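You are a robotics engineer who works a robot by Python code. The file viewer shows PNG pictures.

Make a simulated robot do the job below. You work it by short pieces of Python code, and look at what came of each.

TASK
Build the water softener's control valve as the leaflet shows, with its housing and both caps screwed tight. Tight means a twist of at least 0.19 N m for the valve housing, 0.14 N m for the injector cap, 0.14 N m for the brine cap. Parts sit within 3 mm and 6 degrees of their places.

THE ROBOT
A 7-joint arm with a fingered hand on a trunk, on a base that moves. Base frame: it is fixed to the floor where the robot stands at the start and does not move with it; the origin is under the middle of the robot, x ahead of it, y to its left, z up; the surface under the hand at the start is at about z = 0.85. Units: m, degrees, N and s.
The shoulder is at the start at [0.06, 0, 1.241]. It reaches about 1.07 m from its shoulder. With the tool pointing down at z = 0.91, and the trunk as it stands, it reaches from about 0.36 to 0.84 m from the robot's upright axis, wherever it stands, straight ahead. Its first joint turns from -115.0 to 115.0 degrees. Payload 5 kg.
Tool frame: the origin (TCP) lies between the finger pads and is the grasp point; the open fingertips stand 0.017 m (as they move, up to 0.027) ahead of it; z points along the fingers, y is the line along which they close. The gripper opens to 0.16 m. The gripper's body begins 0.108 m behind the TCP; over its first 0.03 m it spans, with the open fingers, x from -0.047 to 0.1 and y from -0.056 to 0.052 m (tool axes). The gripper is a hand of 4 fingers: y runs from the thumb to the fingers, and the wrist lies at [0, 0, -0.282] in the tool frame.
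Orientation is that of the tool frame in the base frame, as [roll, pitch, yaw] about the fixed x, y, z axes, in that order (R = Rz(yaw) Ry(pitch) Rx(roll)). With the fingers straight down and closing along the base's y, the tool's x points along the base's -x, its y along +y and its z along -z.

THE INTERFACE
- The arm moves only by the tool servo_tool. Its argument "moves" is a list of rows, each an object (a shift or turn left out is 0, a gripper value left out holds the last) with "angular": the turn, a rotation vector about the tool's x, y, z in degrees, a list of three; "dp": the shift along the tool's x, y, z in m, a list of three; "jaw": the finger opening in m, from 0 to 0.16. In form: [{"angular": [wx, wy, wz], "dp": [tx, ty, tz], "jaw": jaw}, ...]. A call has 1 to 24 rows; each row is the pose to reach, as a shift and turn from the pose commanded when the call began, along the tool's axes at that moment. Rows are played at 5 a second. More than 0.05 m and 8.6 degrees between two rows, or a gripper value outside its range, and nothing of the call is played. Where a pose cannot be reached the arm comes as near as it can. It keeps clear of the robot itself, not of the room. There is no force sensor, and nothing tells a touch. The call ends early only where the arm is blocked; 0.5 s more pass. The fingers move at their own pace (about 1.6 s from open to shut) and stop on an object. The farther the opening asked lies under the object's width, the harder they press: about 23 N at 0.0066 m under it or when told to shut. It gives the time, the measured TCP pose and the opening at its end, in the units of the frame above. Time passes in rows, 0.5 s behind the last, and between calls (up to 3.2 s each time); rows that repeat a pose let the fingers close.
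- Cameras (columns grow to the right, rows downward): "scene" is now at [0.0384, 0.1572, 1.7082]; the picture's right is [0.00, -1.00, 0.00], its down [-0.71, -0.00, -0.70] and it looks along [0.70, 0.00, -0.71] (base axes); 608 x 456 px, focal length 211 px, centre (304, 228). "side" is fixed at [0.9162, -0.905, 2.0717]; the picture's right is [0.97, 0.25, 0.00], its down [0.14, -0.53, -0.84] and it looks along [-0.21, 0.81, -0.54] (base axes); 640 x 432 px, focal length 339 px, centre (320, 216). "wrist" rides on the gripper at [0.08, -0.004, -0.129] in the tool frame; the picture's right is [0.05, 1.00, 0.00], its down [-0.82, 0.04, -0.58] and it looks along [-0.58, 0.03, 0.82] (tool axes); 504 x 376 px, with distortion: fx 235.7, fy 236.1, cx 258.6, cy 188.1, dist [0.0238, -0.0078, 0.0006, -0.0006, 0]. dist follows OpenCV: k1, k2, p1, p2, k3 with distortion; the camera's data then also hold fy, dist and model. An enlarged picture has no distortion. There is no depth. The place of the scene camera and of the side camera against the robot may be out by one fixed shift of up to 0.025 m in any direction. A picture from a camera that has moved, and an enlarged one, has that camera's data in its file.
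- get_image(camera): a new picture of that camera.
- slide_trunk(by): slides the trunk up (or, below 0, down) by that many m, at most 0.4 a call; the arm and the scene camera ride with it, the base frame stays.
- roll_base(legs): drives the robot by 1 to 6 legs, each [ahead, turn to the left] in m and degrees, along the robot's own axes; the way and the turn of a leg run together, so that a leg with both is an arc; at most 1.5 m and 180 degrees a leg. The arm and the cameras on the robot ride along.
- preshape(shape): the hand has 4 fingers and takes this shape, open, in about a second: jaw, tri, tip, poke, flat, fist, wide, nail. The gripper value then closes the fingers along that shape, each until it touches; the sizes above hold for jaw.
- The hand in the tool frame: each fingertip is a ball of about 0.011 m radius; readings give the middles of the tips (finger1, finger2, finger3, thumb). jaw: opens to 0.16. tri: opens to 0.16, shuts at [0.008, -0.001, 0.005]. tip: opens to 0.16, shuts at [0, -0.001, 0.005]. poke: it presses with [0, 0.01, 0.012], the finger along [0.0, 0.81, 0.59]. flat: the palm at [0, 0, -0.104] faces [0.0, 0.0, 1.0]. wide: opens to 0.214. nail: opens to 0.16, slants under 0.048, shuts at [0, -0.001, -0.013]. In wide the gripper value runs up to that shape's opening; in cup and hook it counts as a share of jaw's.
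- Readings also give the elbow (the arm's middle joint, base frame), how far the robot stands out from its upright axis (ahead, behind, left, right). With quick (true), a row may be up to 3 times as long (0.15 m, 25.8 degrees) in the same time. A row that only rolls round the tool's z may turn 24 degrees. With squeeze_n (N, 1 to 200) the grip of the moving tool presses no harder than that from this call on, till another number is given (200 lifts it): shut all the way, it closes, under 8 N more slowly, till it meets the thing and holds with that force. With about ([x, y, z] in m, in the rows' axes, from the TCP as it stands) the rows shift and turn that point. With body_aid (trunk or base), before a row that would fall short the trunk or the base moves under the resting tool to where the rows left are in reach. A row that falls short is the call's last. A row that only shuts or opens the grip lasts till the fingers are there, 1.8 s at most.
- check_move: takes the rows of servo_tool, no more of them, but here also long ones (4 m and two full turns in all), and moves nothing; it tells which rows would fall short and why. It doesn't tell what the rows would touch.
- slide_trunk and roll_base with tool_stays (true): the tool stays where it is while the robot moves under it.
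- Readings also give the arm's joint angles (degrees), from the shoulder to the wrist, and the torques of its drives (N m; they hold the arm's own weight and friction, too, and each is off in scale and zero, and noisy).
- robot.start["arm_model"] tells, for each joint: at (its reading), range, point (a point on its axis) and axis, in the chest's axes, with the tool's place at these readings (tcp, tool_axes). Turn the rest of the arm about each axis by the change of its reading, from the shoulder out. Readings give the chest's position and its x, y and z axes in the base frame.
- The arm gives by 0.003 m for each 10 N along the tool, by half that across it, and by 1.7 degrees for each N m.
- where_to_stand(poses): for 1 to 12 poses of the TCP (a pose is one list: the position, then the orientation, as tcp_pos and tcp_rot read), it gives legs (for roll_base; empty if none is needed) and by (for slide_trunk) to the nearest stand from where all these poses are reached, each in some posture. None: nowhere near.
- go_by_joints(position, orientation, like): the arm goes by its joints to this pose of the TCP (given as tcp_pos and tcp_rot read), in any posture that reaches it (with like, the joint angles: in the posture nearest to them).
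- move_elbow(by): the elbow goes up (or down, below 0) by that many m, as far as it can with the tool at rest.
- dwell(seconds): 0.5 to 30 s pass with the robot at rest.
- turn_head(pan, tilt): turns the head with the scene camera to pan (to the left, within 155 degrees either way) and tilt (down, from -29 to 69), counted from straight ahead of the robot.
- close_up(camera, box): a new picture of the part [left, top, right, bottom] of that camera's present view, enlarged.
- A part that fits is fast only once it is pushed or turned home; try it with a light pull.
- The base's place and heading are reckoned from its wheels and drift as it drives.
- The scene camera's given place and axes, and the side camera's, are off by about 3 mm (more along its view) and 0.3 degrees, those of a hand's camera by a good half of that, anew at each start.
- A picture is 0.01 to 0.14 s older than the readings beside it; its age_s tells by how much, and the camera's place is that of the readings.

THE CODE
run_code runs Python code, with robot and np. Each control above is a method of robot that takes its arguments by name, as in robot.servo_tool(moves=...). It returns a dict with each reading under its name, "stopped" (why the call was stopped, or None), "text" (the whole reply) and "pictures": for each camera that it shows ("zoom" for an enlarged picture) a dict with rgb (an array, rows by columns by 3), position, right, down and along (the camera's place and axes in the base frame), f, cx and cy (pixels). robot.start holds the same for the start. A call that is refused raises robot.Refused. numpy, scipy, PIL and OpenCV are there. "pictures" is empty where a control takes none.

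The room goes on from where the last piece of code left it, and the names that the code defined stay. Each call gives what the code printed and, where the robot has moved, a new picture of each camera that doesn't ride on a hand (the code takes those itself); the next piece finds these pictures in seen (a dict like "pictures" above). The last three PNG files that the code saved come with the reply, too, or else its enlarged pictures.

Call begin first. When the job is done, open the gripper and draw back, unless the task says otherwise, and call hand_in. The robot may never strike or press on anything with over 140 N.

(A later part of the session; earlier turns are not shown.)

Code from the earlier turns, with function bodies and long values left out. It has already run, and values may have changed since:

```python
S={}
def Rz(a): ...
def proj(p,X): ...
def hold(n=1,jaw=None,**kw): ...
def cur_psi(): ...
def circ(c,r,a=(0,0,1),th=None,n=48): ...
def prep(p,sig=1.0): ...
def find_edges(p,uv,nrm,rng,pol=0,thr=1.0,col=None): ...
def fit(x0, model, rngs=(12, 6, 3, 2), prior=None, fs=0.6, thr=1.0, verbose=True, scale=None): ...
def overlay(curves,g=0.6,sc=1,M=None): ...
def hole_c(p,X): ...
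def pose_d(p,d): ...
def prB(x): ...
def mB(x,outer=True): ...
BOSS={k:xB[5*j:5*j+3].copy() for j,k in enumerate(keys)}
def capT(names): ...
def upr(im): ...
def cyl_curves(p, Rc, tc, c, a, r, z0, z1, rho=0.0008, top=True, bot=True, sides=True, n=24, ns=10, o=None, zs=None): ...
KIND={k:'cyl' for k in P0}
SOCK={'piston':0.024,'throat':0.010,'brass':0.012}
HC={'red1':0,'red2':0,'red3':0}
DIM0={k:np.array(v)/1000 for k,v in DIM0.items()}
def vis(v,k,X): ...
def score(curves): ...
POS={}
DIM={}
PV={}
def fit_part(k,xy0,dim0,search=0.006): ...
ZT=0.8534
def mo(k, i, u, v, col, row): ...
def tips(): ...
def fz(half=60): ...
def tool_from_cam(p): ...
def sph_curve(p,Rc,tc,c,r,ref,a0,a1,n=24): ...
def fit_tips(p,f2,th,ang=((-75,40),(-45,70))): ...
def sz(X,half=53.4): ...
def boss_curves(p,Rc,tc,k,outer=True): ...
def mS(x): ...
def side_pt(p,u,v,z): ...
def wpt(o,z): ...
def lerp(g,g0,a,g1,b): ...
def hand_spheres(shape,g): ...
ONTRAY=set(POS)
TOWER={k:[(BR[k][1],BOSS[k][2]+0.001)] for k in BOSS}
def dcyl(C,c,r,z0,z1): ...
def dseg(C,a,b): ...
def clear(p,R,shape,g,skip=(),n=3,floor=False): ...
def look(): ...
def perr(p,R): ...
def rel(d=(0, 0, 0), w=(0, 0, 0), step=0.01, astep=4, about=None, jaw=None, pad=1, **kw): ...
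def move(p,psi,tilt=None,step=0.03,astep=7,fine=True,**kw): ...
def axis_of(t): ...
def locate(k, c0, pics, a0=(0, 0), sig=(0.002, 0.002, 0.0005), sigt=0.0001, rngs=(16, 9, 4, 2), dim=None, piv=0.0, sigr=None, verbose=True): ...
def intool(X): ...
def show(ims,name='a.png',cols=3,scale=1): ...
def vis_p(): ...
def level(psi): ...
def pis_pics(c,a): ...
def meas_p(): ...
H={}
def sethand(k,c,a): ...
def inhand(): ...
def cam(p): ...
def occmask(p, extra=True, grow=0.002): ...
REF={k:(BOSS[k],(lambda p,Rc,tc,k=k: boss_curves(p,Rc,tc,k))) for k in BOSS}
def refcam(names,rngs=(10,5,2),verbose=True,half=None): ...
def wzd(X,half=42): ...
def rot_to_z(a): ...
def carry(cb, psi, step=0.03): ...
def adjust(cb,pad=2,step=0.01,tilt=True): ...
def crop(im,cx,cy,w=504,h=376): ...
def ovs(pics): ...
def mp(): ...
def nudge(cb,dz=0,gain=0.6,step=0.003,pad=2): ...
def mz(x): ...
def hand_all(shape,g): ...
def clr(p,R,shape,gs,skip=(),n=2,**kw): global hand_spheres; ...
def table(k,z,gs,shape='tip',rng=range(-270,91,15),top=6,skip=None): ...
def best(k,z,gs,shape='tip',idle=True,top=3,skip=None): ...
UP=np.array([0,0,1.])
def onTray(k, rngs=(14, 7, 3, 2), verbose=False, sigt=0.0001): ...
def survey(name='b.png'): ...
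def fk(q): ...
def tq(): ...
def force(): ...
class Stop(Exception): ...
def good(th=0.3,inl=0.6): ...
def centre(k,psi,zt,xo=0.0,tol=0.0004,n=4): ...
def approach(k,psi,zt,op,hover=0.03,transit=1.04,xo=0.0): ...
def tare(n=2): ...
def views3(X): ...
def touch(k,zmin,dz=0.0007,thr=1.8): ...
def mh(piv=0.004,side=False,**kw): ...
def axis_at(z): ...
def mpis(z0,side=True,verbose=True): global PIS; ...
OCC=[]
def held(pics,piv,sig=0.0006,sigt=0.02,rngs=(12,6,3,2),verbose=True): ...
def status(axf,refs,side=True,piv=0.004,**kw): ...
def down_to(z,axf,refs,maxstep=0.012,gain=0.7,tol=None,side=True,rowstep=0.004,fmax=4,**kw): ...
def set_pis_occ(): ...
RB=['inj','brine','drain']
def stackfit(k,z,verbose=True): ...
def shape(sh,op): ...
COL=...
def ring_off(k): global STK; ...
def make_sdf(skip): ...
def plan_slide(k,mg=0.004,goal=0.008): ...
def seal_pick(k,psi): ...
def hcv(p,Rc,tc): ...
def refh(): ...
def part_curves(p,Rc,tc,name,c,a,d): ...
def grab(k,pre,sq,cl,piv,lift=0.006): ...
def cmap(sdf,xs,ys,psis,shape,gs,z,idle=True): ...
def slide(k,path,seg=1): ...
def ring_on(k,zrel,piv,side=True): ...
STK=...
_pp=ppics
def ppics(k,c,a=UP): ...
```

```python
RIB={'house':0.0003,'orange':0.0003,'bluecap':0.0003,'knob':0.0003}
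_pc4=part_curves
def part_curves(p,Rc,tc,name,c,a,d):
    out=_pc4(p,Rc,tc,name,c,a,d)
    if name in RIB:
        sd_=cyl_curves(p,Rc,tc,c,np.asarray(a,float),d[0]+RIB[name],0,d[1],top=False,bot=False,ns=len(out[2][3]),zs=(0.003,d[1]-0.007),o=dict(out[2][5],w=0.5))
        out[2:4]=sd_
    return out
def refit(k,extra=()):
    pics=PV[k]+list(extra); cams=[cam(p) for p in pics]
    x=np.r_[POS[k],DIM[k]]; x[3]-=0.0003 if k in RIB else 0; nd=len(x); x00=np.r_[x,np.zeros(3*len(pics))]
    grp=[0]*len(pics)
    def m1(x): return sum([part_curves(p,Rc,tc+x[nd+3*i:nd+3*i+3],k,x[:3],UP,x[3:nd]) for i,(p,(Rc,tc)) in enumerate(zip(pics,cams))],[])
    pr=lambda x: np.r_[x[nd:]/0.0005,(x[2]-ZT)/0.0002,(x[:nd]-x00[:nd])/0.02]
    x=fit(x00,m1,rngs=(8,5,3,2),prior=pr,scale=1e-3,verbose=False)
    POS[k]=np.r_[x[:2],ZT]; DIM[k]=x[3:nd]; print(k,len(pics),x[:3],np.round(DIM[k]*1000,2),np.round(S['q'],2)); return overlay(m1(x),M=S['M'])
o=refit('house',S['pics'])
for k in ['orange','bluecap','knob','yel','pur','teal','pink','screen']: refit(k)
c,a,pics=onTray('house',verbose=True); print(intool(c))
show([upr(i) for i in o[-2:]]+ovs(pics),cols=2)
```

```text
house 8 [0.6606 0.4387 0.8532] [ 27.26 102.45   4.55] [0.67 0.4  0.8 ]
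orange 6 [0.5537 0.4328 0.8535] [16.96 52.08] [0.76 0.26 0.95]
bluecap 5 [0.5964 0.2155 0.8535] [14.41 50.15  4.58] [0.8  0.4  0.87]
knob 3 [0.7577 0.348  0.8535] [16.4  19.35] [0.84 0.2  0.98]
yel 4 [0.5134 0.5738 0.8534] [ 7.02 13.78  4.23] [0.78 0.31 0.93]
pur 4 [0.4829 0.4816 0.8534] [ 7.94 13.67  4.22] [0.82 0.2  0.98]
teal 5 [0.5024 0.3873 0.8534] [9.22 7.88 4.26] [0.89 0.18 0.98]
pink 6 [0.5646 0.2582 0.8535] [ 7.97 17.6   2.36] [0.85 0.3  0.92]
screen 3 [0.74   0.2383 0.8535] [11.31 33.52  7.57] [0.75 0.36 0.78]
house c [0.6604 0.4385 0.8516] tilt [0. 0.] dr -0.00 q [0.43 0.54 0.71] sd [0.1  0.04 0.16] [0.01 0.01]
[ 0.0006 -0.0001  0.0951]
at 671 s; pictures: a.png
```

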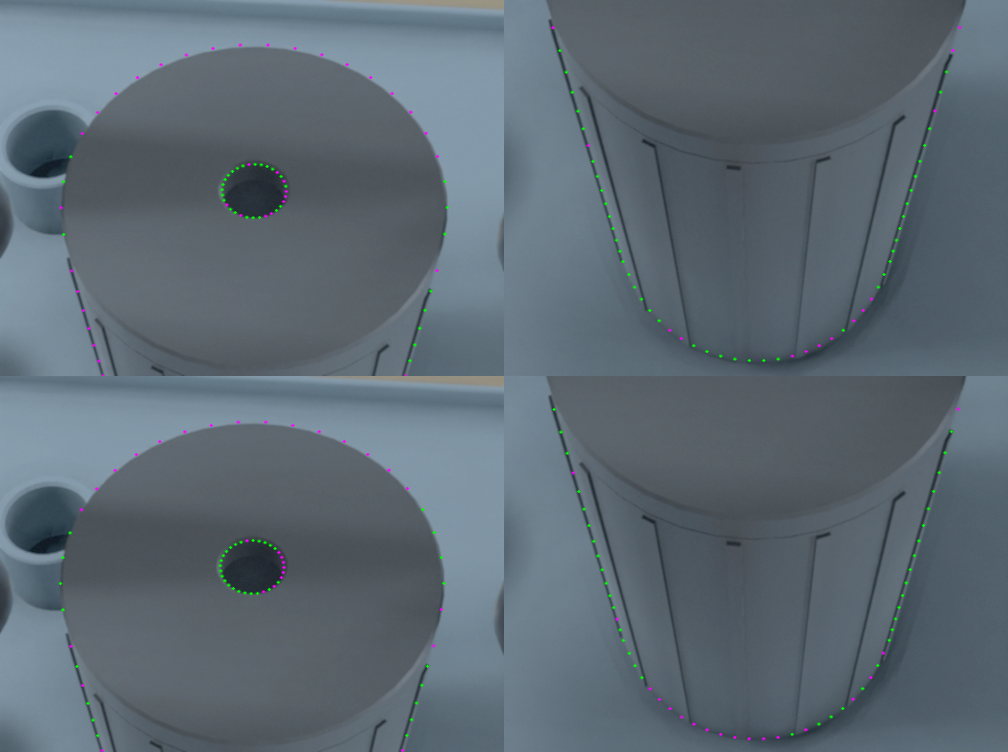

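```python
RHO={}
def part_curves(p,Rc,tc,name,c,a,d):
    a=np.asarray(a,float); kind=KIND[name]; col=COL.get(name[:3]); o={'col':col,'thr':0.8} if col is not None else {}
    if kind=='seal':
        out=cyl_curves(p,Rc,tc,c,a,d[0],d[1]-0.003,d[1],sides=False); out[1]=out[1][:5]+({'pol':-1},)
        P,T=circ(c+a*(d[1]-0.0008),d[2],a,n=32); v=tc-c; near=((P-c)@(v-a*(v@a)))>0
        return out+[(p,Rc,tc,P,T,{'pol':1,'mask':near})]
    if kind=='cyl':
        rho=RHO.get(name,0.0008); ns=int(np.clip(DIM0[name][1]/0.002,2,16))
        out=cyl_curves(p,Rc,tc,c,a,d[0],0,d[1],rho=rho,sides=False,o=o,n=32 if name in RIB else 24)
        if name in RIB: out+=cyl_curves(p,Rc,tc,c,a,d[0]+RIB[name],0,d[1],top=False,bot=False,ns=ns,zs=(0.003,d[1]-0.007),o=dict(o,w=0.5))
        else: out+=cyl_curves(p,Rc,tc,c,a,d[0],0,d[1],rho=rho,top=False,bot=False,ns=ns,o=o)
        if len(d)>2:
            P,T=circ(c+a*(d[1]-HC.get(name,0.0008)),d[2],a,n=32); out.append((p,Rc,tc,P,T,{'pol':1}))
        return out
    z0=S.get('pin_z0',SOCK[name]+0.002); rho=RHO.get(name,0.0012)
    out=cyl_curves(p,Rc,tc,c,a,d[0],0,d[1],rho=rho,top=False,bot=S.get('pin_bot',False),zs=(z0,d[1]-0.002),ns=14,o=o)
    tp=cyl_curves(p,Rc,tc,c,a,d[0],0,d[1],rho=rho,bot=False,sides=False,o=o)[0]
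    k=np.r_[0:6,18:24]; out.append(tp[:3]+(tp[3][k],tp[4][k],tp[5]))
    return out+cyl_curves(p,Rc,tc,c,a,d[2],d[1],d[3],rho=0.001,bot=False,ns=8,n=14,o={} if name=='piston' else o)
def refit2(k,extra=(),dz=0.0):
    pics=PV[k]+list(extra); cams=[cam(p) for p in pics]
    x=np.r_[POS[k],RHO.get(k,0.0008),HC.get(k,0.0008),DIM[k]]; nd=len(x); gi=list(range(len(PV[k])))+[len(PV[k])]*len(extra); x00=np.r_[x,np.zeros(3*(gi[-1]+1))]
    def m1(x):
        RHO[k]=x[3]; HC[k]=x[4]
        return sum([part_curves(p,Rc,tc+x[nd+3*i:nd+3*i+3],k,x[:3],UP,x[5:nd]) for i,p,(Rc,tc) in zip(gi,pics,cams)],[])
    pr=lambda x: np.r_[x[nd:]/0.0006,(x[2]-ZT)/0.0002,(x[3:5]-0.0008)/0.0007,(x[:nd]-x00[:nd])/0.02]
    x=fit(x00,m1,rngs=(8,5,3,2),prior=pr,scale=1e-3,verbose=False); cv=m1(x)
    POS[k]=np.r_[x[:2],ZT]; DIM[k]=x[5:nd]; print(k,len(pics),x[:3],np.round(DIM[k]*1000,2),'rho,hc',np.round(x[3:5]*1000,2),np.round(S['q'],2)); return overlay(cv,M=S['M'])
o=refit2('house',S['pics'])
c,a,pics=onTray('house',verbose=True); print(intool(c)); ims=ovs(pics)
try:
    hold(2,jaw=0.062); hold(4,jaw=0.035,squeeze_n=6); hold(2); print(tips())
    grab('house',None,15,0.035,0.09,lift=0.008)
    show(ims+S['g_ims'],cols=4,scale=0.9)
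except Stop as e: print('STOP',e); show(ovs(S['pics'])+views3(S['p']))
```

```text
house 8 [0.6607 0.4387 0.8533] [ 27.39 101.03   4.57] rho,hc [ 0.01 -0.26] [0.68 0.39 0.83]
house c [0.6606 0.4385 0.8516] tilt [-0.  0.] dr -0.00 q [0.45 0.4  0.78] sd [0.08 0.03 0.11] [0.01 0.01]
[ 0.0004 -0.      0.0951]
gap 0.0510 f2 [0.     0.0358 0.0065] th [-0.0003 -0.0381  0.0048] idle [0.1039 0.0953]
closed gap 0.0497 f2 [-0.0006  0.0347  0.0058] th [ 0.     -0.0368  0.0044] idle [0.1014 0.095 ] [-0.1 -0.2  0.4]
  on tray: hand [ 0.3 -0.5 94.3] [-0.   0.7] [0.37 0.32 0.83]
house c [0.6608 0.4402 0.8612] tilt [-0.12  0.56] dr 0.00 q [0.32 0.25 0.72] sd [0.17 0.06 0.24] [0.08 0.07]
   hand c [ 0.56 -0.47 94.21] a [-0.07  0.68] gap 0.0497 f2 [-0.0006  0.0347  0.0058] th [ 0.     -0.0368  0.0044] idle [0.1014 0.095 ]
at 678 s; pictures: scene, side, a.png
```

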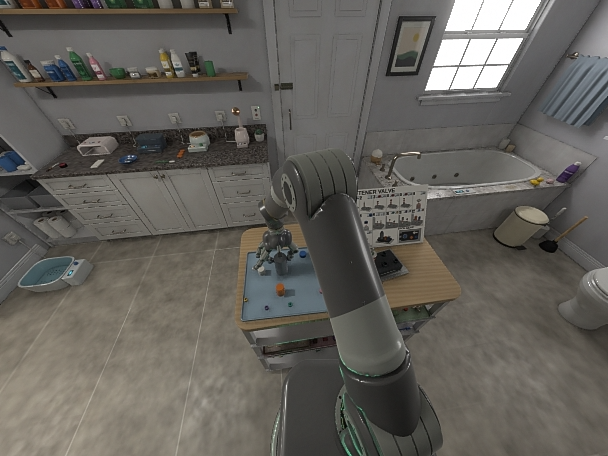

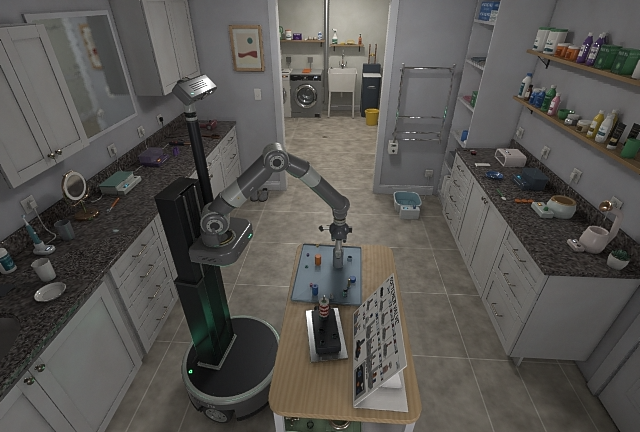

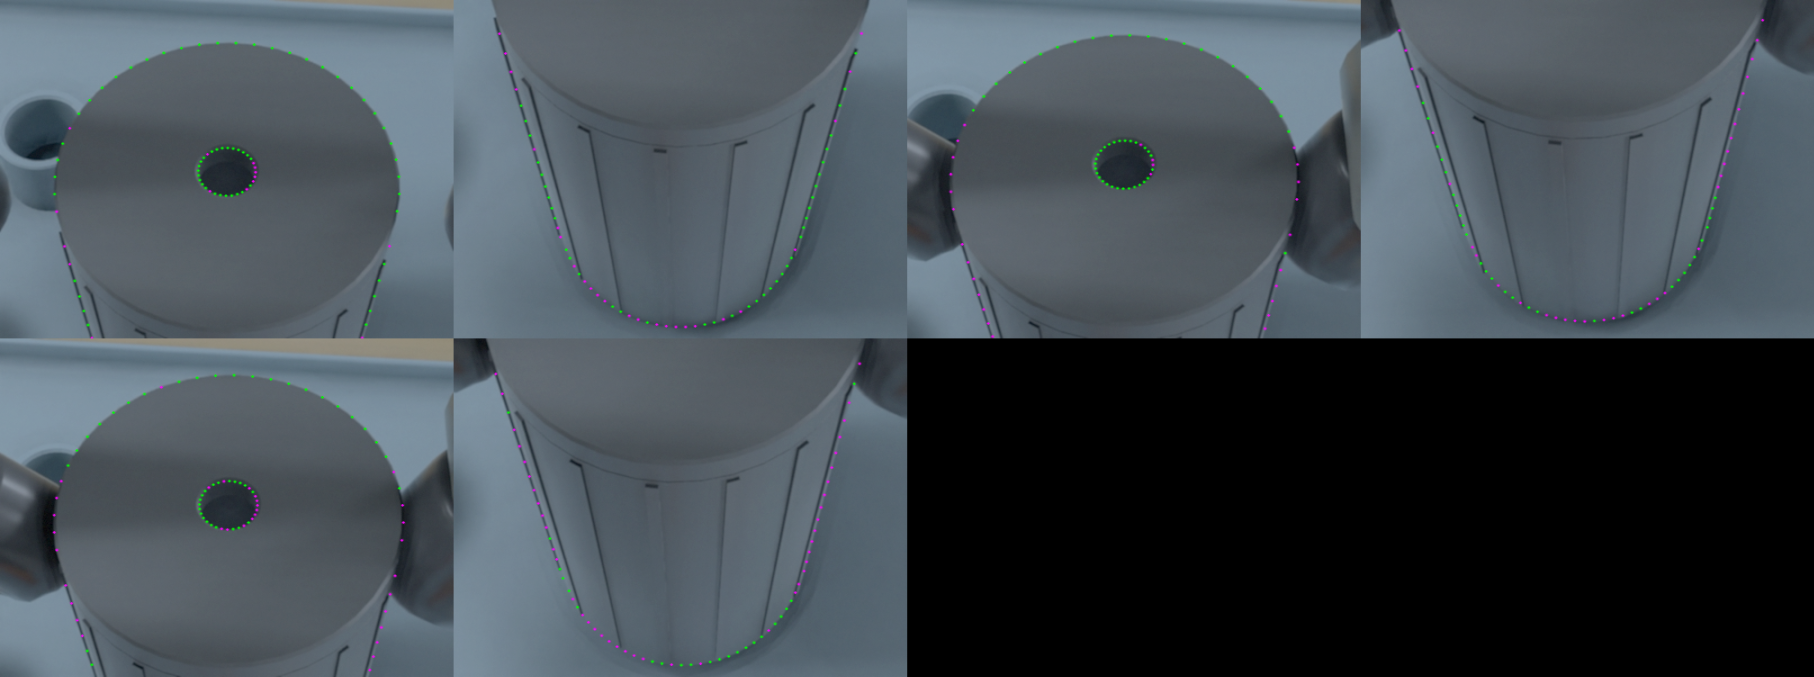

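```python
ONTRAY.discard('house'); OCC.clear()
def axm(z): return np.array([0.6797,0.0530,z])
def hstatus(**kw): return status(axm,RB,piv=0.09,**kw)
try:
    rel([0,0,0.05],step=0.01); rel([0,0,0.135],step=0.02); mh(0.09,sig=0.0006,sigt=0.02)
    carry(axm(1.045),10); mh(0.09,sig=0.0006,sigt=0.02); carry(axm(1.03),10,step=0.01); tare(2)
    hstatus(sig=0.0006,sigt=0.02); ims=ovs(S['pics'])
    down_to(0.993,axm,RB,tol=0.0005,piv=0.09,sig=0.0004,sigt=0.01); ims+=ovs(S['pics'])
    show(ims)
except Stop as e: print('STOP',e); show(ovs(S['pics'])+views3(S['p']))
```

```text
house c [0.6609 0.4403 1.0475] tilt [0.25 0.52] dr -0.01 q [0.4  0.21 0.8 ] sd [0.15 0.05 0.22] [0.06 0.05]
   hand c [ 0.49 -0.44 94.18] a [-0.02  0.64] gap 0.0497 f2 [-0.0006  0.0347  0.0058] th [ 0.     -0.0368  0.0044] idle [0.1014 0.095 ]
at [0.6788 0.0496 1.1391] err [1.4 2.9 0. ] [0.24 0.38 0.28] q [10.6, 22.4, -6.7, 98.0, -15.9, 70.2, -135.7]
house c [0.679  0.0496 1.0449] tilt [-0.36  0.35] dr -0.00 q [0.37 0.3  0.78] sd [0.16 0.06 0.24] [0.07 0.06]
   hand c [ 0.36 -0.58 94.24] a [-0.06  0.74] gap 0.0496 f2 [-0.0006  0.0347  0.0058] th [ 0.     -0.0368  0.0044] idle [0.1014 0.095 ]
at [0.6787 0.0537 1.1235] err [ 1.4 -1.3  0.8] [-0.23 -0.35 -0.12] q [10.8, 23.8, -6.2, 98.2, -15.1, 69.2, -135.8]
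z 1.0295 e [ 1.09 -1.38] tilt [ 0.4 -0.1] hand [ 0.2 -0.8 94.7] [-0.1  0.8] F [ 0.2  0.  -0.1] q [0.44 0.35 0.88] [0.87 0.2  0.93]
z 1.0168 e [ 0.42 -0.05] tilt [ 0.4 -0.3] hand [ 0.2 -0.6 94.7] [-0.1  0.6] F [0.5 0.2 0.1] q [0.45 0.36 0.89] [0.84 0.16 0.94]
z 1.0049 e [-0.04 -0.25] tilt [ 0.5 -0.3] hand [ 0.3 -0.6 94.9] [-0.2  0.6] F [0.7 0.1 0.1] q [0.44 0.42 0.88] [0.84 0.15 0.94]
z 0.9925 e [ 0.57 -1.23] tilt [ 0.6 -0.4] hand [ 0.4 -0.5 94.7] [-0.2  0.5] F [ 1.   0.4 -0.9] q [0.45 0.46 0.75] [0.81 0.18 0.93]
z 0.9932 e [-0.69  0.06] tilt [ 0.4 -0.4] hand [ 0.2 -0.6 94.8] [-0.2  0.6] F [0.3 0.2 0.2] q [0.45 0.42 0.87] [0.83 0.16 0.94]
z 0.9930 e [0.2  0.08] tilt [ 0.5 -0.3] hand [ 0.4 -0.6 94.6] [-0.2  0.6] F [ 0.9  0.3 -1.6] q [0.44 0.37 0.85] [0.86 0.16 0.92]
at 692 s; pictures: scene, side, a.png
```

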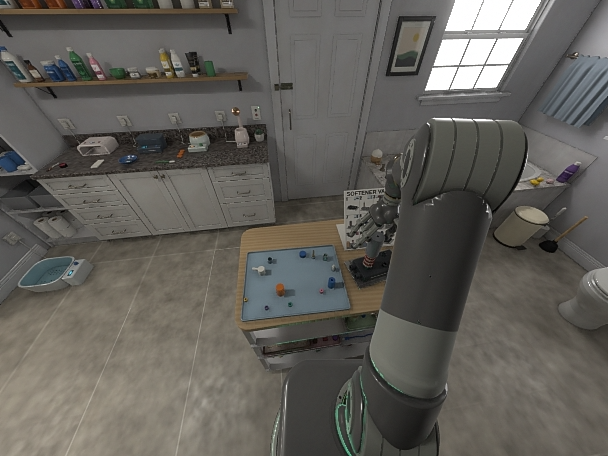

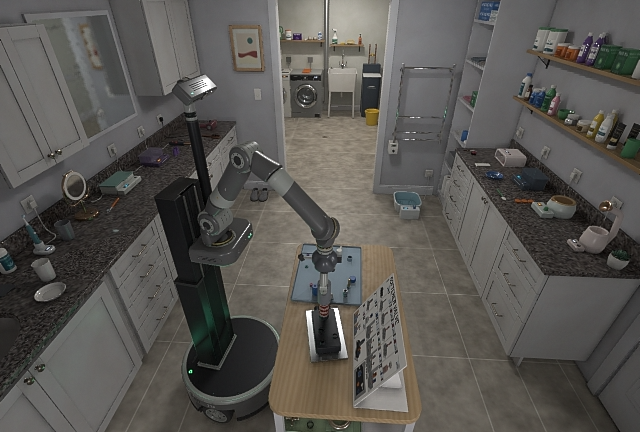

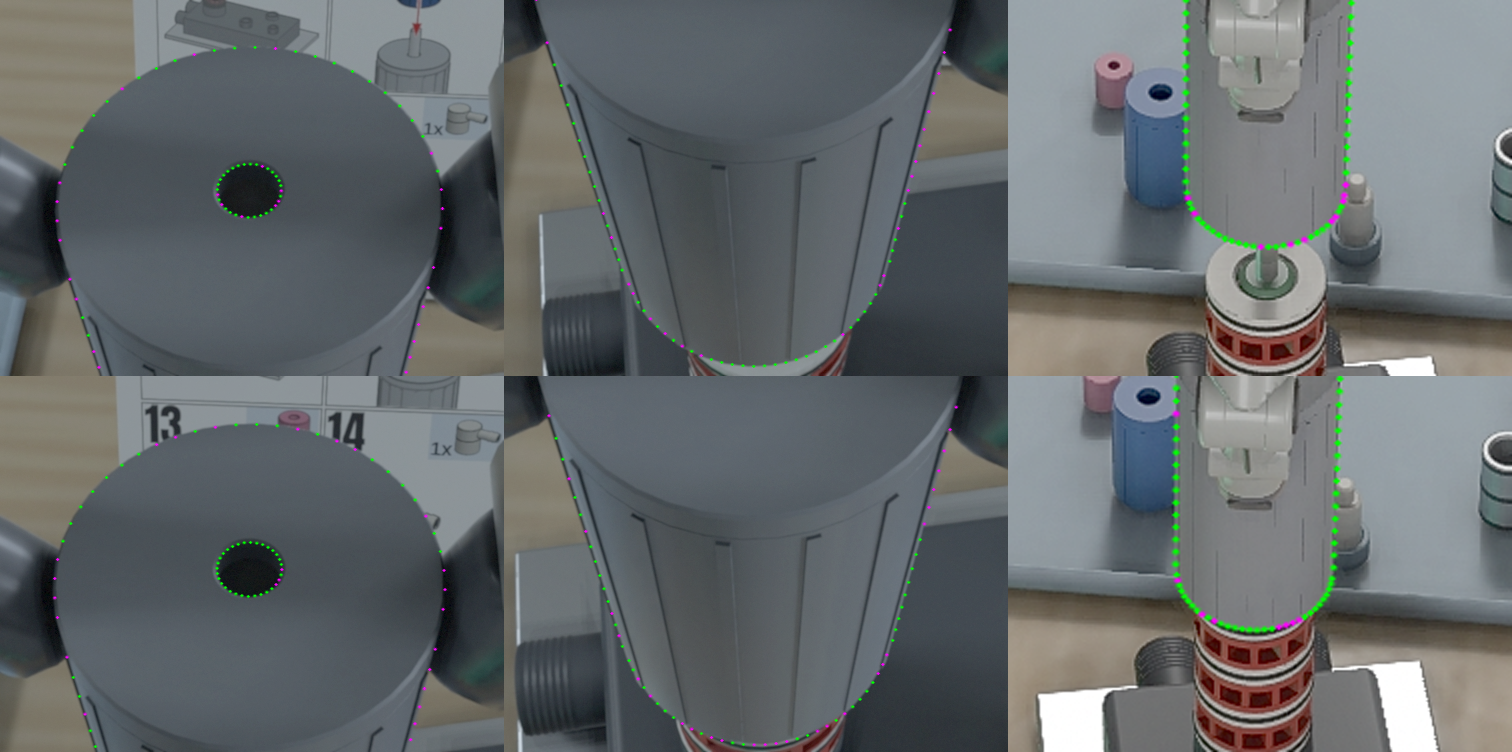

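```python
kw=dict(piv=0.09,sig=0.0004,sigt=0.01)
try:
    c,a=inhand(); rel([0,0,0],rot_to_z(a)*0.8,about=H['c'],pad=2); hstatus(sig=0.0004,sigt=0.01)
    down_to(0.992,axm,RB,tol=0.0005,**kw); tare(3)
    down_to(0.975,axm,RB,maxstep=0.005,**kw); ims=ovs(S['pics'])
    tare(3); down_to(0.928,axm,RB,maxstep=0.008,**kw); ims+=ovs(S['pics'])
    show(ims)
except Stop as e: print('STOP',e); show(ovs(S['pics'])+views3(S['p']))
```

```text
z 0.9928 e [-0.09  0.1 ] tilt [-0.   0.2] hand [ 0.5 -0.5 94.7] [-0.3  0.5] F [0.2 0.4 0. ] q [0.45 0.42 0.78] [0.83 0.16 0.95]
z 0.9885 e [-0.42  0.64] tilt [0.1 0.1] hand [ 0.4 -0.5 94.8] [-0.3  0.6] F [ 0.2 -0.4 -1.1] q [0.45 0.4  0.9 ] [0.81 0.2  0.94]
z 0.9834 e [ 0.06 -0.74] tilt [0.  0.2] hand [ 0.4 -0.6 94.7] [-0.2  0.6] F [ 0.3 -0.5 -1.1] q [0.45 0.4  0.89] [0.82 0.17 0.95]
z 0.9786 e [-0.46  0.06] tilt [0.  0.2] hand [ 0.3 -0.6 94.7] [-0.2  0.6] F [-0.1 -0.6 -1.4] q [0.47 0.39 0.87] [0.82 0.17 0.92]
z 0.9747 e [0.29 0.19] tilt [-0.   0.1] hand [ 0.3 -0.6 94.7] [-0.2  0.6] F [-0.2 -0.3 -0.4] q [0.45 0.37 0.81] [0.82 0.17 0.95]
z 0.9657 e [0.37 0.28] tilt [0.1 0.1] hand [ 0.5 -0.6 94.5] [-0.2  0.6] F [-0.1  0.2  0.4] q [0.46 0.39 0.86] [0.86 0.16 0.94]
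z 0.9580 e [0.31 0.02] tilt [-0.   0.1] hand [ 0.5 -0.6 94.4] [-0.2  0.6] F [ 0.3 -0.4 -0.6] q [0.46 0.35 0.86] [0.8  0.14 0.97]
z 0.9507 e [-0.17 -0.14] tilt [-0.  0.] hand [ 0.5 -0.5 94.4] [-0.1  0.5] F [ 0.8 -0.4 -0.4] q [0.45 0.36 0.78] [0.83 0.16 0.96]
z 0.9423 e [0.89 0.11] tilt [-0.1  0.2] hand [ 0.4 -0.5 94.3] [-0.1  0.5] F [ 0.8 -0.4 -1.7] q [0.47 0.37 0.83] [0.82 0.14 0.94]
z 0.9348 e [-1.    0.06] tilt [-0.   0.1] hand [ 0.4 -0.6 94.4] [-0.1  0.6] F [ 0.8 -0.1 -0.9] q [0.46 0.36 0.87] [0.74 0.16 0.95]
z 0.9278 e [ 0.22 -0.24] tilt [-0.1  0.1] hand [ 0.4 -0.6 94.4] [-0.1  0.6] F [-0.  -0.4  0.8] q [0.48 0.36 0.88] [0.72 0.15 0.96]
at 704 s; pictures: scene, side, a.png
```

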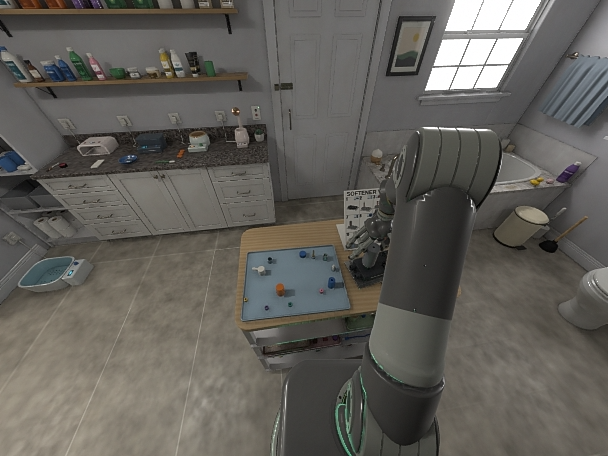

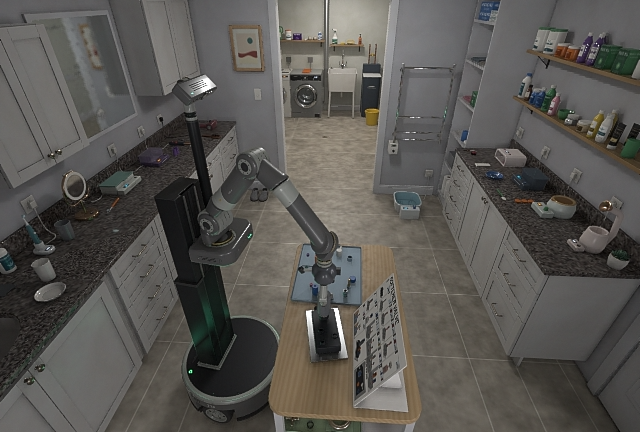

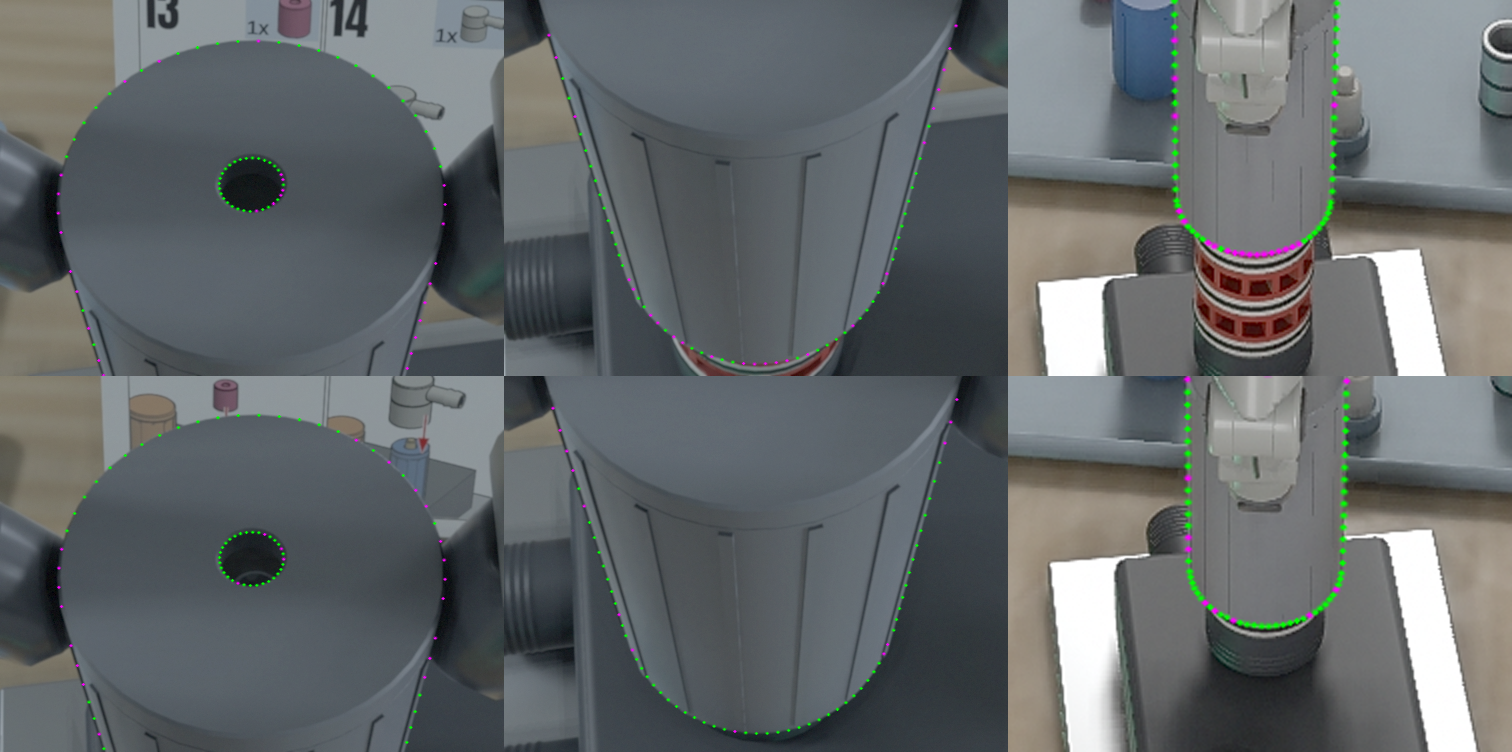

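```python
def push_until(axf,refs,zmin,dz=0.003,fthr=3.0,gain=0.5,n=14,side=True,**kw):
    for i in range(n):
        c,a=inhand(); e=axf(c[2])-c; d=min(dz,max(0.001,c[2]-zmin))
        rel([e[0]*gain,e[1]*gain,-d],step=0.002,pad=2)
        c,a,e,slip,rot,F=status(axf,refs,side,**kw); good(0.12,0.5)
        if F[2]>fthr: return 'force'
        if slip>0.0015 or rot>3.5: return 'slip'
        if c[2]<zmin: return 'depth'
    return 'steps'
tare(3)
try: print(push_until(axm,RB,0.894,**kw))
except Stop as e: print('STOP',e)
show(ovs(S['pics']))
```

```text
z 0.9250 e [-0.1 -0.4] tilt [-0.1  0.1] hand [ 0.4 -0.6 94.4] [-0.1  0.6] F [ 0.4 -0.1  0.4] q [0.45 0.34 0.88] [0.71 0.15 0.95]
z 0.9216 e [-0.43 -0.19] tilt [-0.1  0.1] hand [ 0.4 -0.6 94.5] [-0.2  0.6] F [-0.2  0.   0.2] q [0.48 0.3  0.89] [0.69 0.14 0.96]
z 0.9192 e [ 0.21 -0.24] tilt [-0.   0.1] hand [ 0.3 -0.6 94.4] [-0.1  0.6] F [ 0.5 -0.3  0.3] q [0.49 0.3  0.92] [0.7  0.18 0.94]
z 0.9165 e [-0.13 -0.14] tilt [-0.3  0.1] hand [ 0.4 -0.6 94.3] [-0.   0.6] F [ 0.4 -0.1 -0.6] q [0.45 0.28 0.88] [0.67 0.16 0.95]
z 0.9137 e [0.94 0.44] tilt [-0.1  0.1] hand [ 0.5 -0.6 94.4] [-0.1  0.6] F [-0.2 -0.   0.9] q [0.43 0.34 0.87] [0.64 0.18 0.95]
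z 0.9099 e [0.51 0.42] tilt [-0.1  0.1] hand [ 0.6 -0.6 94.4] [-0.2  0.6] F [ 0.3 -0.2 -1.6] q [0.44 0.32 0.85] [0.62 0.14 0.96]
z 0.9076 e [-0.02  0.43] tilt [-0.1  0. ] hand [ 0.4 -0.6 94.4] [-0.   0.6] F [ 0.5 -0.3 -0.5] q [0.42 0.32 0.9 ] [0.65 0.16 0.95]
z 0.9033 e [ 0.93 -1.3 ] tilt [ 0.1 -0. ] hand [ 0.4 -0.6 94.9] [-0.2  0.4] F [ 0.8 -1.4 -0.7] q [0.41 0.38 0.83] [0.26 0.87 0.58]
z 0.9041 e [-0.02 -0.08] tilt [ 0.1 -0.1] hand [ 0.7 -0.4 94.2] [-0.3  0.3] F [0.  0.3 8. ] q [0.43 0.33 0.84] [0.63 0.18 0.94]
force
at 712 s; pictures: scene, side, a.png
```

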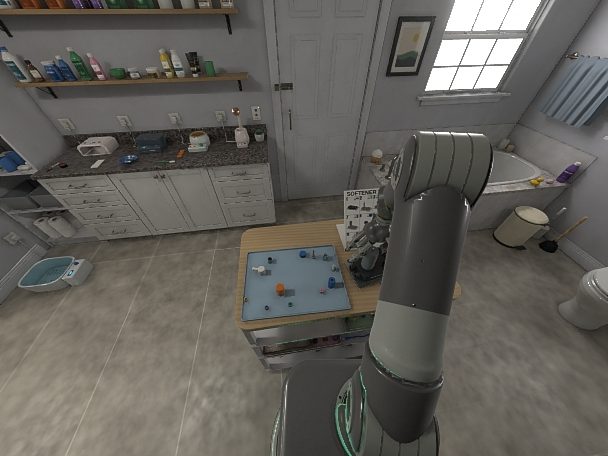

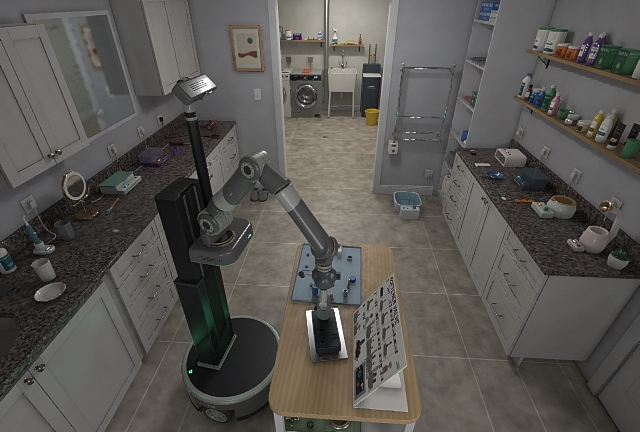

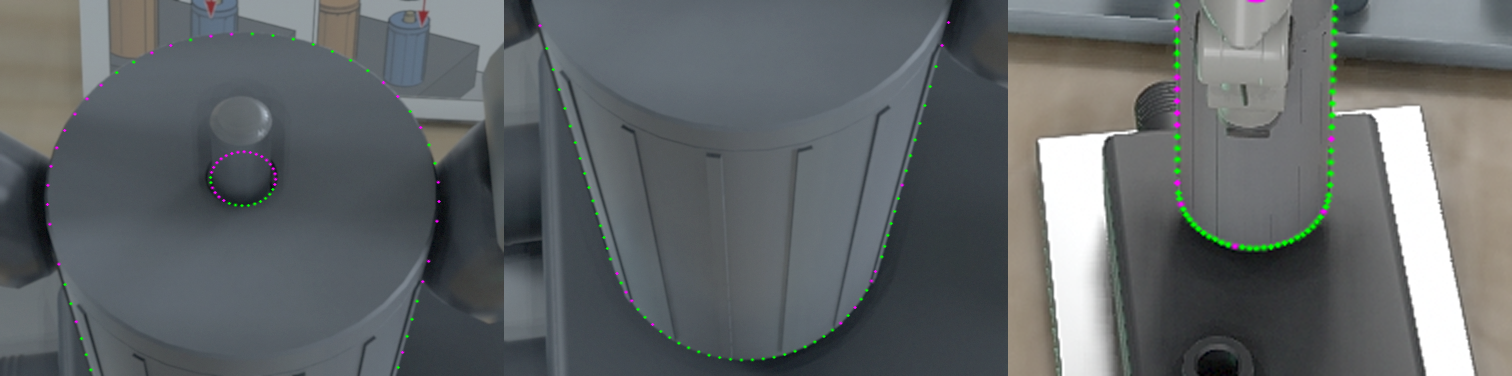

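```python
def tq7(n=3):
    T=[S['r']['joint torques'][6]]+[robot.servo_tool(moves=[{'dp':[0,0,0]}])['joint torques'][6] for i in range(n-1)]
    return np.mean(T)
def turn(deg,dz,axf,astep=9,gain=0.5,pad=2):
    c,a=inhand(); e=axf(c[2])-c
    piv=H['c']+H['a']*(H['c'][2]-0.005)   # the axis at the pinch's height
    r=rel([e[0]*gain,e[1]*gain,dz],[0,0,deg],about=piv,astep=astep,step=0.002,pad=pad); S['psi']=cur_psi(); return r
OCC[:]=[(axm(0.9),UP,0.005,0.9,1.0205)]
S['psi']=cur_psi(); print(S['psi'],tq7(4)); ims=[]
RBall=['inj','brine','drain']
try:
    rel([0,0,0.001],pad=1)
    for i in range(3):
        turn(-45,-0.0004,axm); print('psi %.0f t7 %.3f'%(S['psi'],tq7()),S['r']['joint angles'],end='\n   ')
        hstatus(sig=0.0005,sigt=0.01); ims+=ovs(S['pics'])[1:]
except Stop as e: print('STOP',e)
show(ims,cols=2,scale=0.8)
```

```text
10.239716336082468 0.2425
psi -35 t7 0.250 [2.0, 34.9, -17.4, 103.3, 1.6, 51.3, -93.7]
   z 0.9039 e [ 0.05 -0.61] tilt [ 0.5 -0.4] hand [ 0.3 -0.5 94.7] [-0.3  0.5] F [-2.7  3.   3.4] q [0.42 0.39 0.83] [0.17 0.29 0.98]
psi -80 t7 0.237 [-7.0, 37.0, -29.0, 103.8, 11.2, 52.5, -56.7]
   z 0.9032 e [ 0.05 -0.34] tilt [ 0.1 -0.3] hand [ 0.3 -1.1 94.2] [-0.2  0.7] F [-1.9  2.8  4. ] q [0.42 0.25 0.89] [0.41 0.32 0.96]
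psi -125 t7 0.283 [-15.9, 40.9, -41.0, 103.8, 20.3, 56.3, -20.2]
   z 0.9028 e [-0.26 -0.13] tilt [-0.1 -0.2] hand [-0.  -1.3 94. ] [0.1 0.5] F [-1.9  4.1  4. ] q [0.34 0.32 0.91] [0.22 0.18 0.95]
at 720 s; pictures: scene, side, a.png
```

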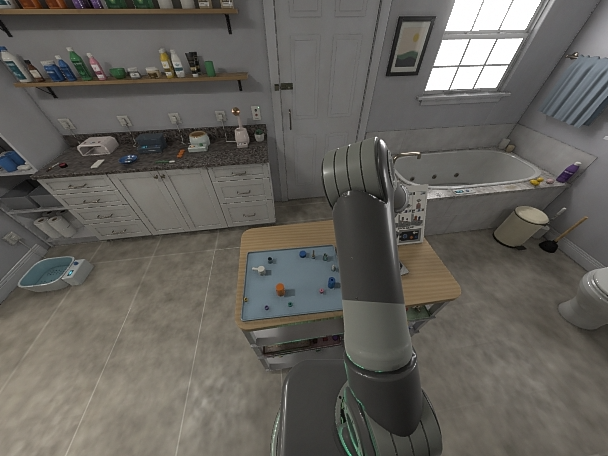

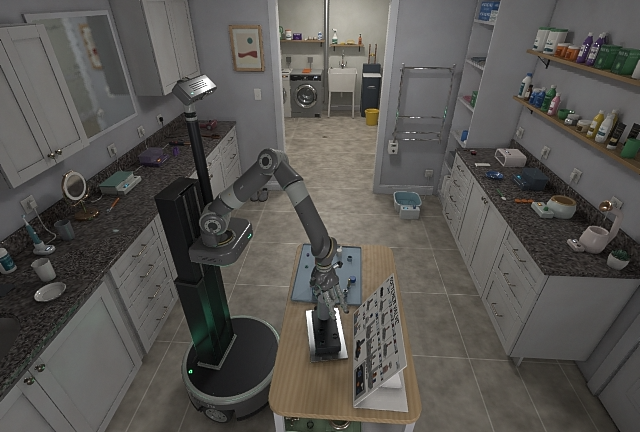

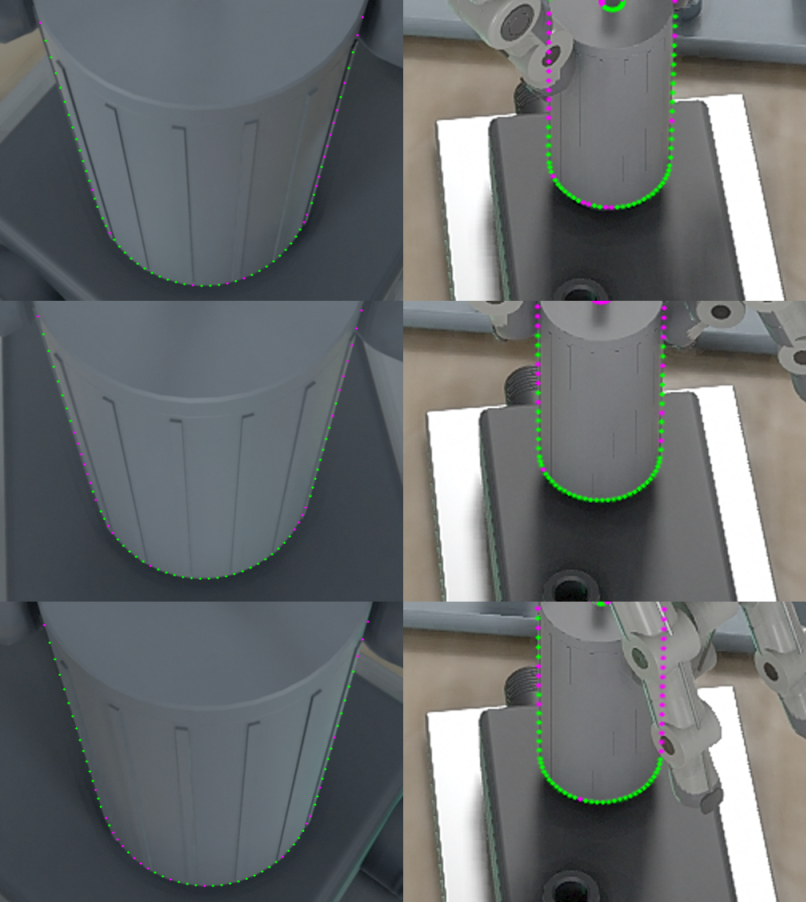

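```python
_refcam=refcam
def refcam(names,**kw):
    nm=[k for k in names if 10<proj(S['w'],REF[k][0])[0]<494 and 10<proj(S['w'],REF[k][0])[1]<330]
    S['q']=(0,0,0)
    if not nm: return
    p0,R0=S['p'].copy(),S['R'].copy()
    try: _refcam(nm,**kw)
    except Exception as e: print('refcam failed',e); S['q']=(0,0,0)
    if not(S['q'][0]>0.1 and S['q'][2]>0.75):   # keep the plain reading
        S['w']['d']=None; S['p'],S['R']=tool_from_cam(S['w'])
T70=0.24; TURNED=135
def screw(psimin,axf,stat,pitch=0.0035,stepdeg=40,tmax=0.12):
    global TURNED
    while S['psi']-5>psimin:
        d=min(stepdeg,S['psi']-psimin); turn(-d,-pitch*d/360,axf); TURNED+=d; t=tq7()-T70
        print('psi %.0f tot %.0f t7 %.3f q7 %.0f'%(S['psi'],TURNED,t,S['r']['joint angles'][6]),end='  '); stat()
        if S['r']['stopped']: return 'stopped'
        if t>tmax: return 'torque'
        if S['r']['joint angles'][6]>150: return 'limit'
    return 'end'
hs=lambda: hstatus(sig=0.0005,sigt=0.01)
print(screw(-285,axm,hs)); show(ovs(S['pics']))
```

```text
psi -165 tot 175 t7 0.040 q7 13  z 0.9026 e [-0.27 -0.1 ] tilt [-0.  0.] hand [-0.3 -1.5 93.8] [0.4 0.6] F [-2.1  3.5  2.8] q [0.26 0.33 0.91] [0.62 0.24 0.87]
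psi -205 tot 215 t7 0.140 q7 44  z 0.9022 e [ 1.46 -0.89] tilt [-0.3  0.2] hand [-0.7 -1.  94. ] [0.3 0.3] F [1.1 3.5 0.3] q [0.31 0.65 0.64] [0.38 0.83 0.62]
torque
at 724 s; pictures: scene, side, a.png
```

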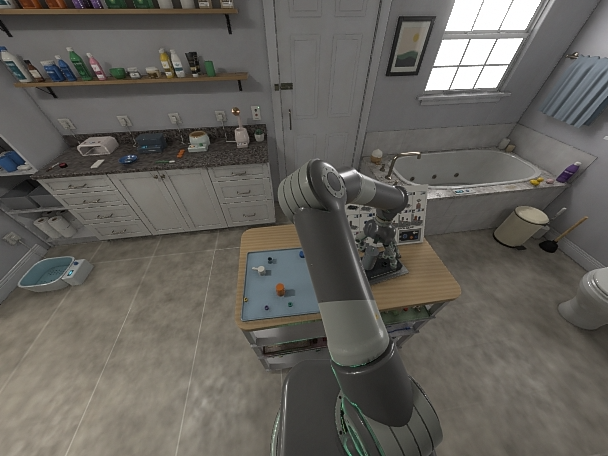

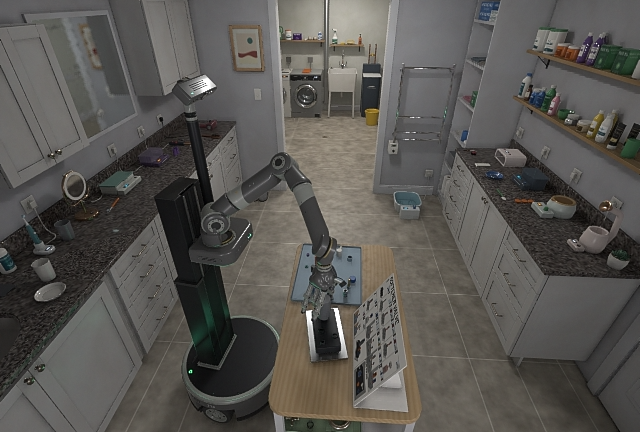

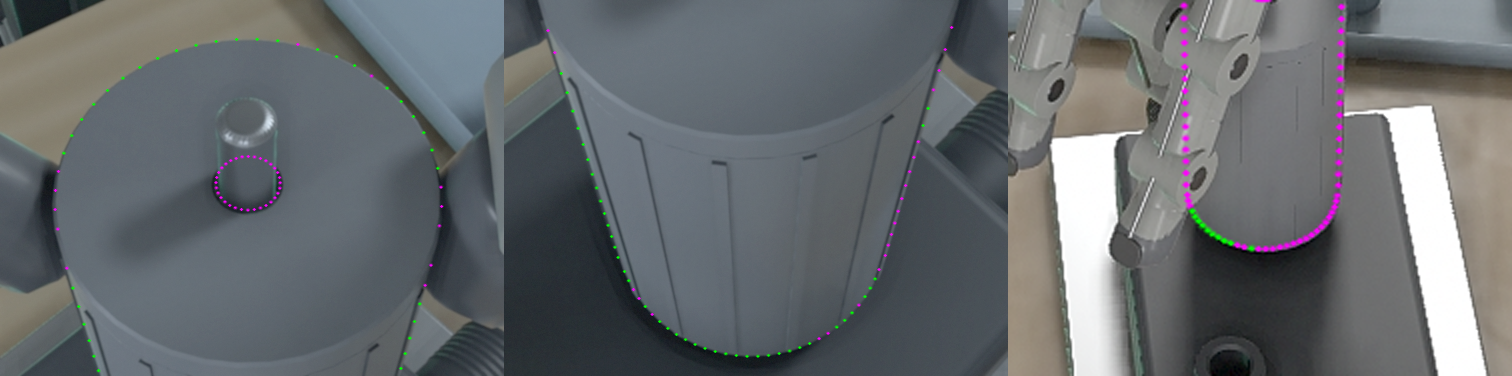

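```python
def body_shift(names=('inj','brine','drain')):
    p=sz(BOSS['inj']); p['occ']=occmask(p,True); Rc,tc=cam(p)
    def m(x):
        R=Rz(np.degrees(x[2])); return sum([boss_curves(p,R.T@Rc,R.T@(tc-BOSS['main']-[x[0],x[1],0])+BOSS['main'],k) for k in names],[])
    x=fit(np.zeros(3),m,rngs=(5,3,2),prior=lambda x:x/[0.005,0.005,0.1],scale=1e-3,verbose=False)
    print('body shift mm',np.round(x[:2]*1000,2),'deg %.2f'%np.degrees(x[2]),np.round(S['q'],2)); return overlay(m(x),M=S['M'])[0]
im=body_shift()
T=np.array([robot.servo_tool(moves=[{'dp':[0,0,0]}])['joint torques'] for i in range(8)]); print(T.mean(0),T.std(0),T[:,6])
show([im],cols=1,scale=1.5)
```

```text
body shift mm [-0.14 -0.03] deg 0.01 [0.85 0.23 0.91]
[ -0.8213 -23.6613  -4.6725  -8.9612  -0.0225  -0.1012   0.27  ] [0.2622 0.3572 0.3478 0.2107 0.0307 0.019  0.0574] [0.2  0.28 0.19 0.29 0.24 0.38 0.27 0.31]
at 727 s; pictures: scene, side, a.png
```

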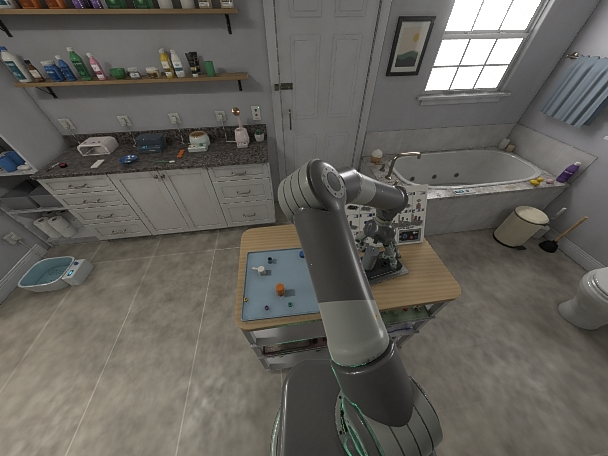

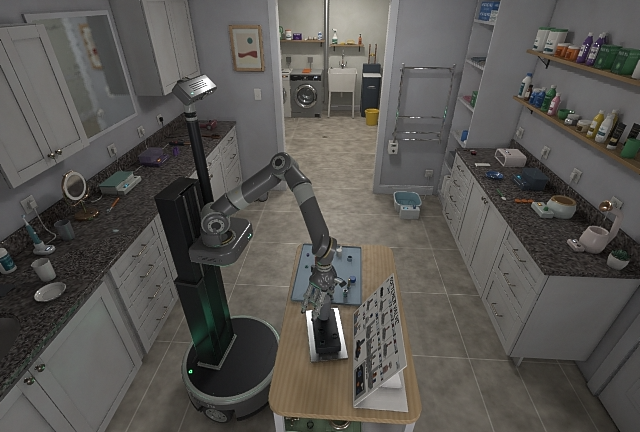

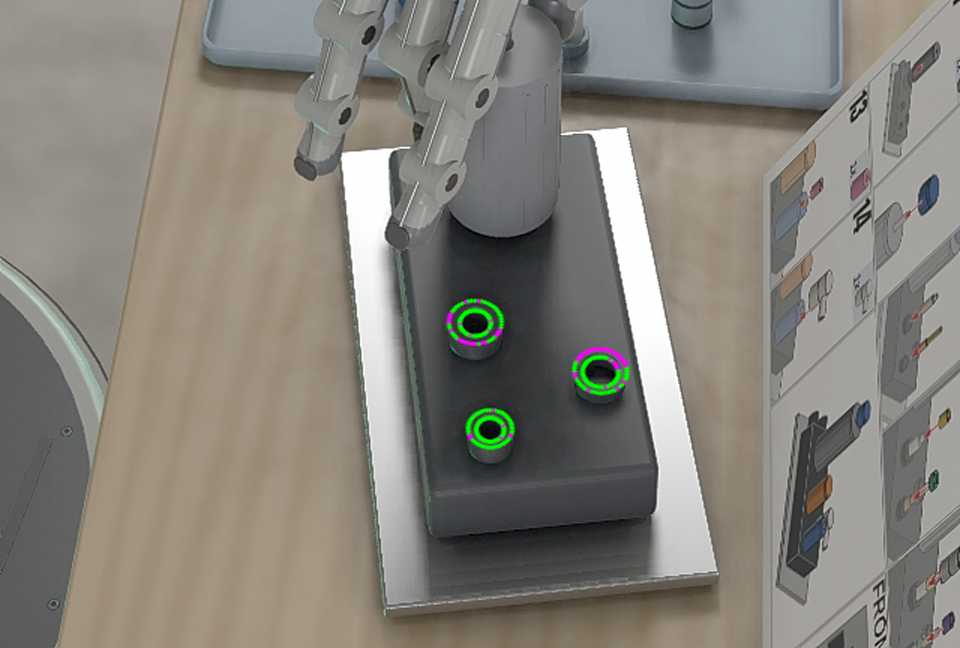

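```python
def screw(psimin,axf,stat,pitch=0.0035,stepdeg=40,tmax=0.12):
    global TURNED
    while S['psi']-5>psimin:
        d=min(stepdeg,S['psi']-psimin); turn(-d,-pitch*d/360,axf); TURNED+=d; t=tq7(4)-T70
        if t>tmax*0.8: t=(t*4+(tq7(7)-T70)*6)/10
        print('psi %.0f tot %.0f t7 %.3f q7 %.0f'%(S['psi'],TURNED,t,S['r']['joint angles'][6]),end='  '); stat()
        if S['r']['stopped']: return 'stopped'
        if t>tmax: return 'torque'
        if S['r']['joint angles'][6]>140: return 'limit'
    return 'end'
look(); hs()
print(screw(-325,axm,hs)); print(S['r']['joint angles']); show(ovs(S['pics']))
```

```text
z 0.9020 e [ 1.45 -0.9 ] tilt [-0.3  0.3] hand [-0.7 -0.9 94.1] [0.2 0.4] F [1.1 3.5 0.3] q [0.29 0.52 0.7 ] [0.38 0.72 0.59]
psi -245 tot 255 t7 0.020 q7 77  z 0.9011 e [-0.32  0.16] tilt [-0.1  0.3] hand [-0.8 -0.2 93.3] [0.2 0.4] F [-3.6  8.1 -0.2] q [0.43 0.39 0.85] [0.88 0.37 0.95]
psi -285 tot 295 t7 0.023 q7 110  z 0.9019 e [-0.01  0.22] tilt [0.1 0.1] hand [-0.5  0.1 93.1] [0.4 0.5] F [ 4.2  6.1 -3.9] q [0.4  0.21 0.94] [0.9  0.26 0.97]
psi -325 tot 335 t7 0.057 q7 143  z 0.9017 e [-0.05  0.12] tilt [0.2 0.1] hand [-0.8  0.  93.5] [0.4 0.7] F [ 4.4  6.3 -8.5] q [0.39 0.31 0.93] [0.87 0.26 0.94]
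limit
[-35.8, 75.2, -82.8, 102.4, 46.8, 96.7, 143.0]
at 734 s; pictures: scene, side, a.png
```

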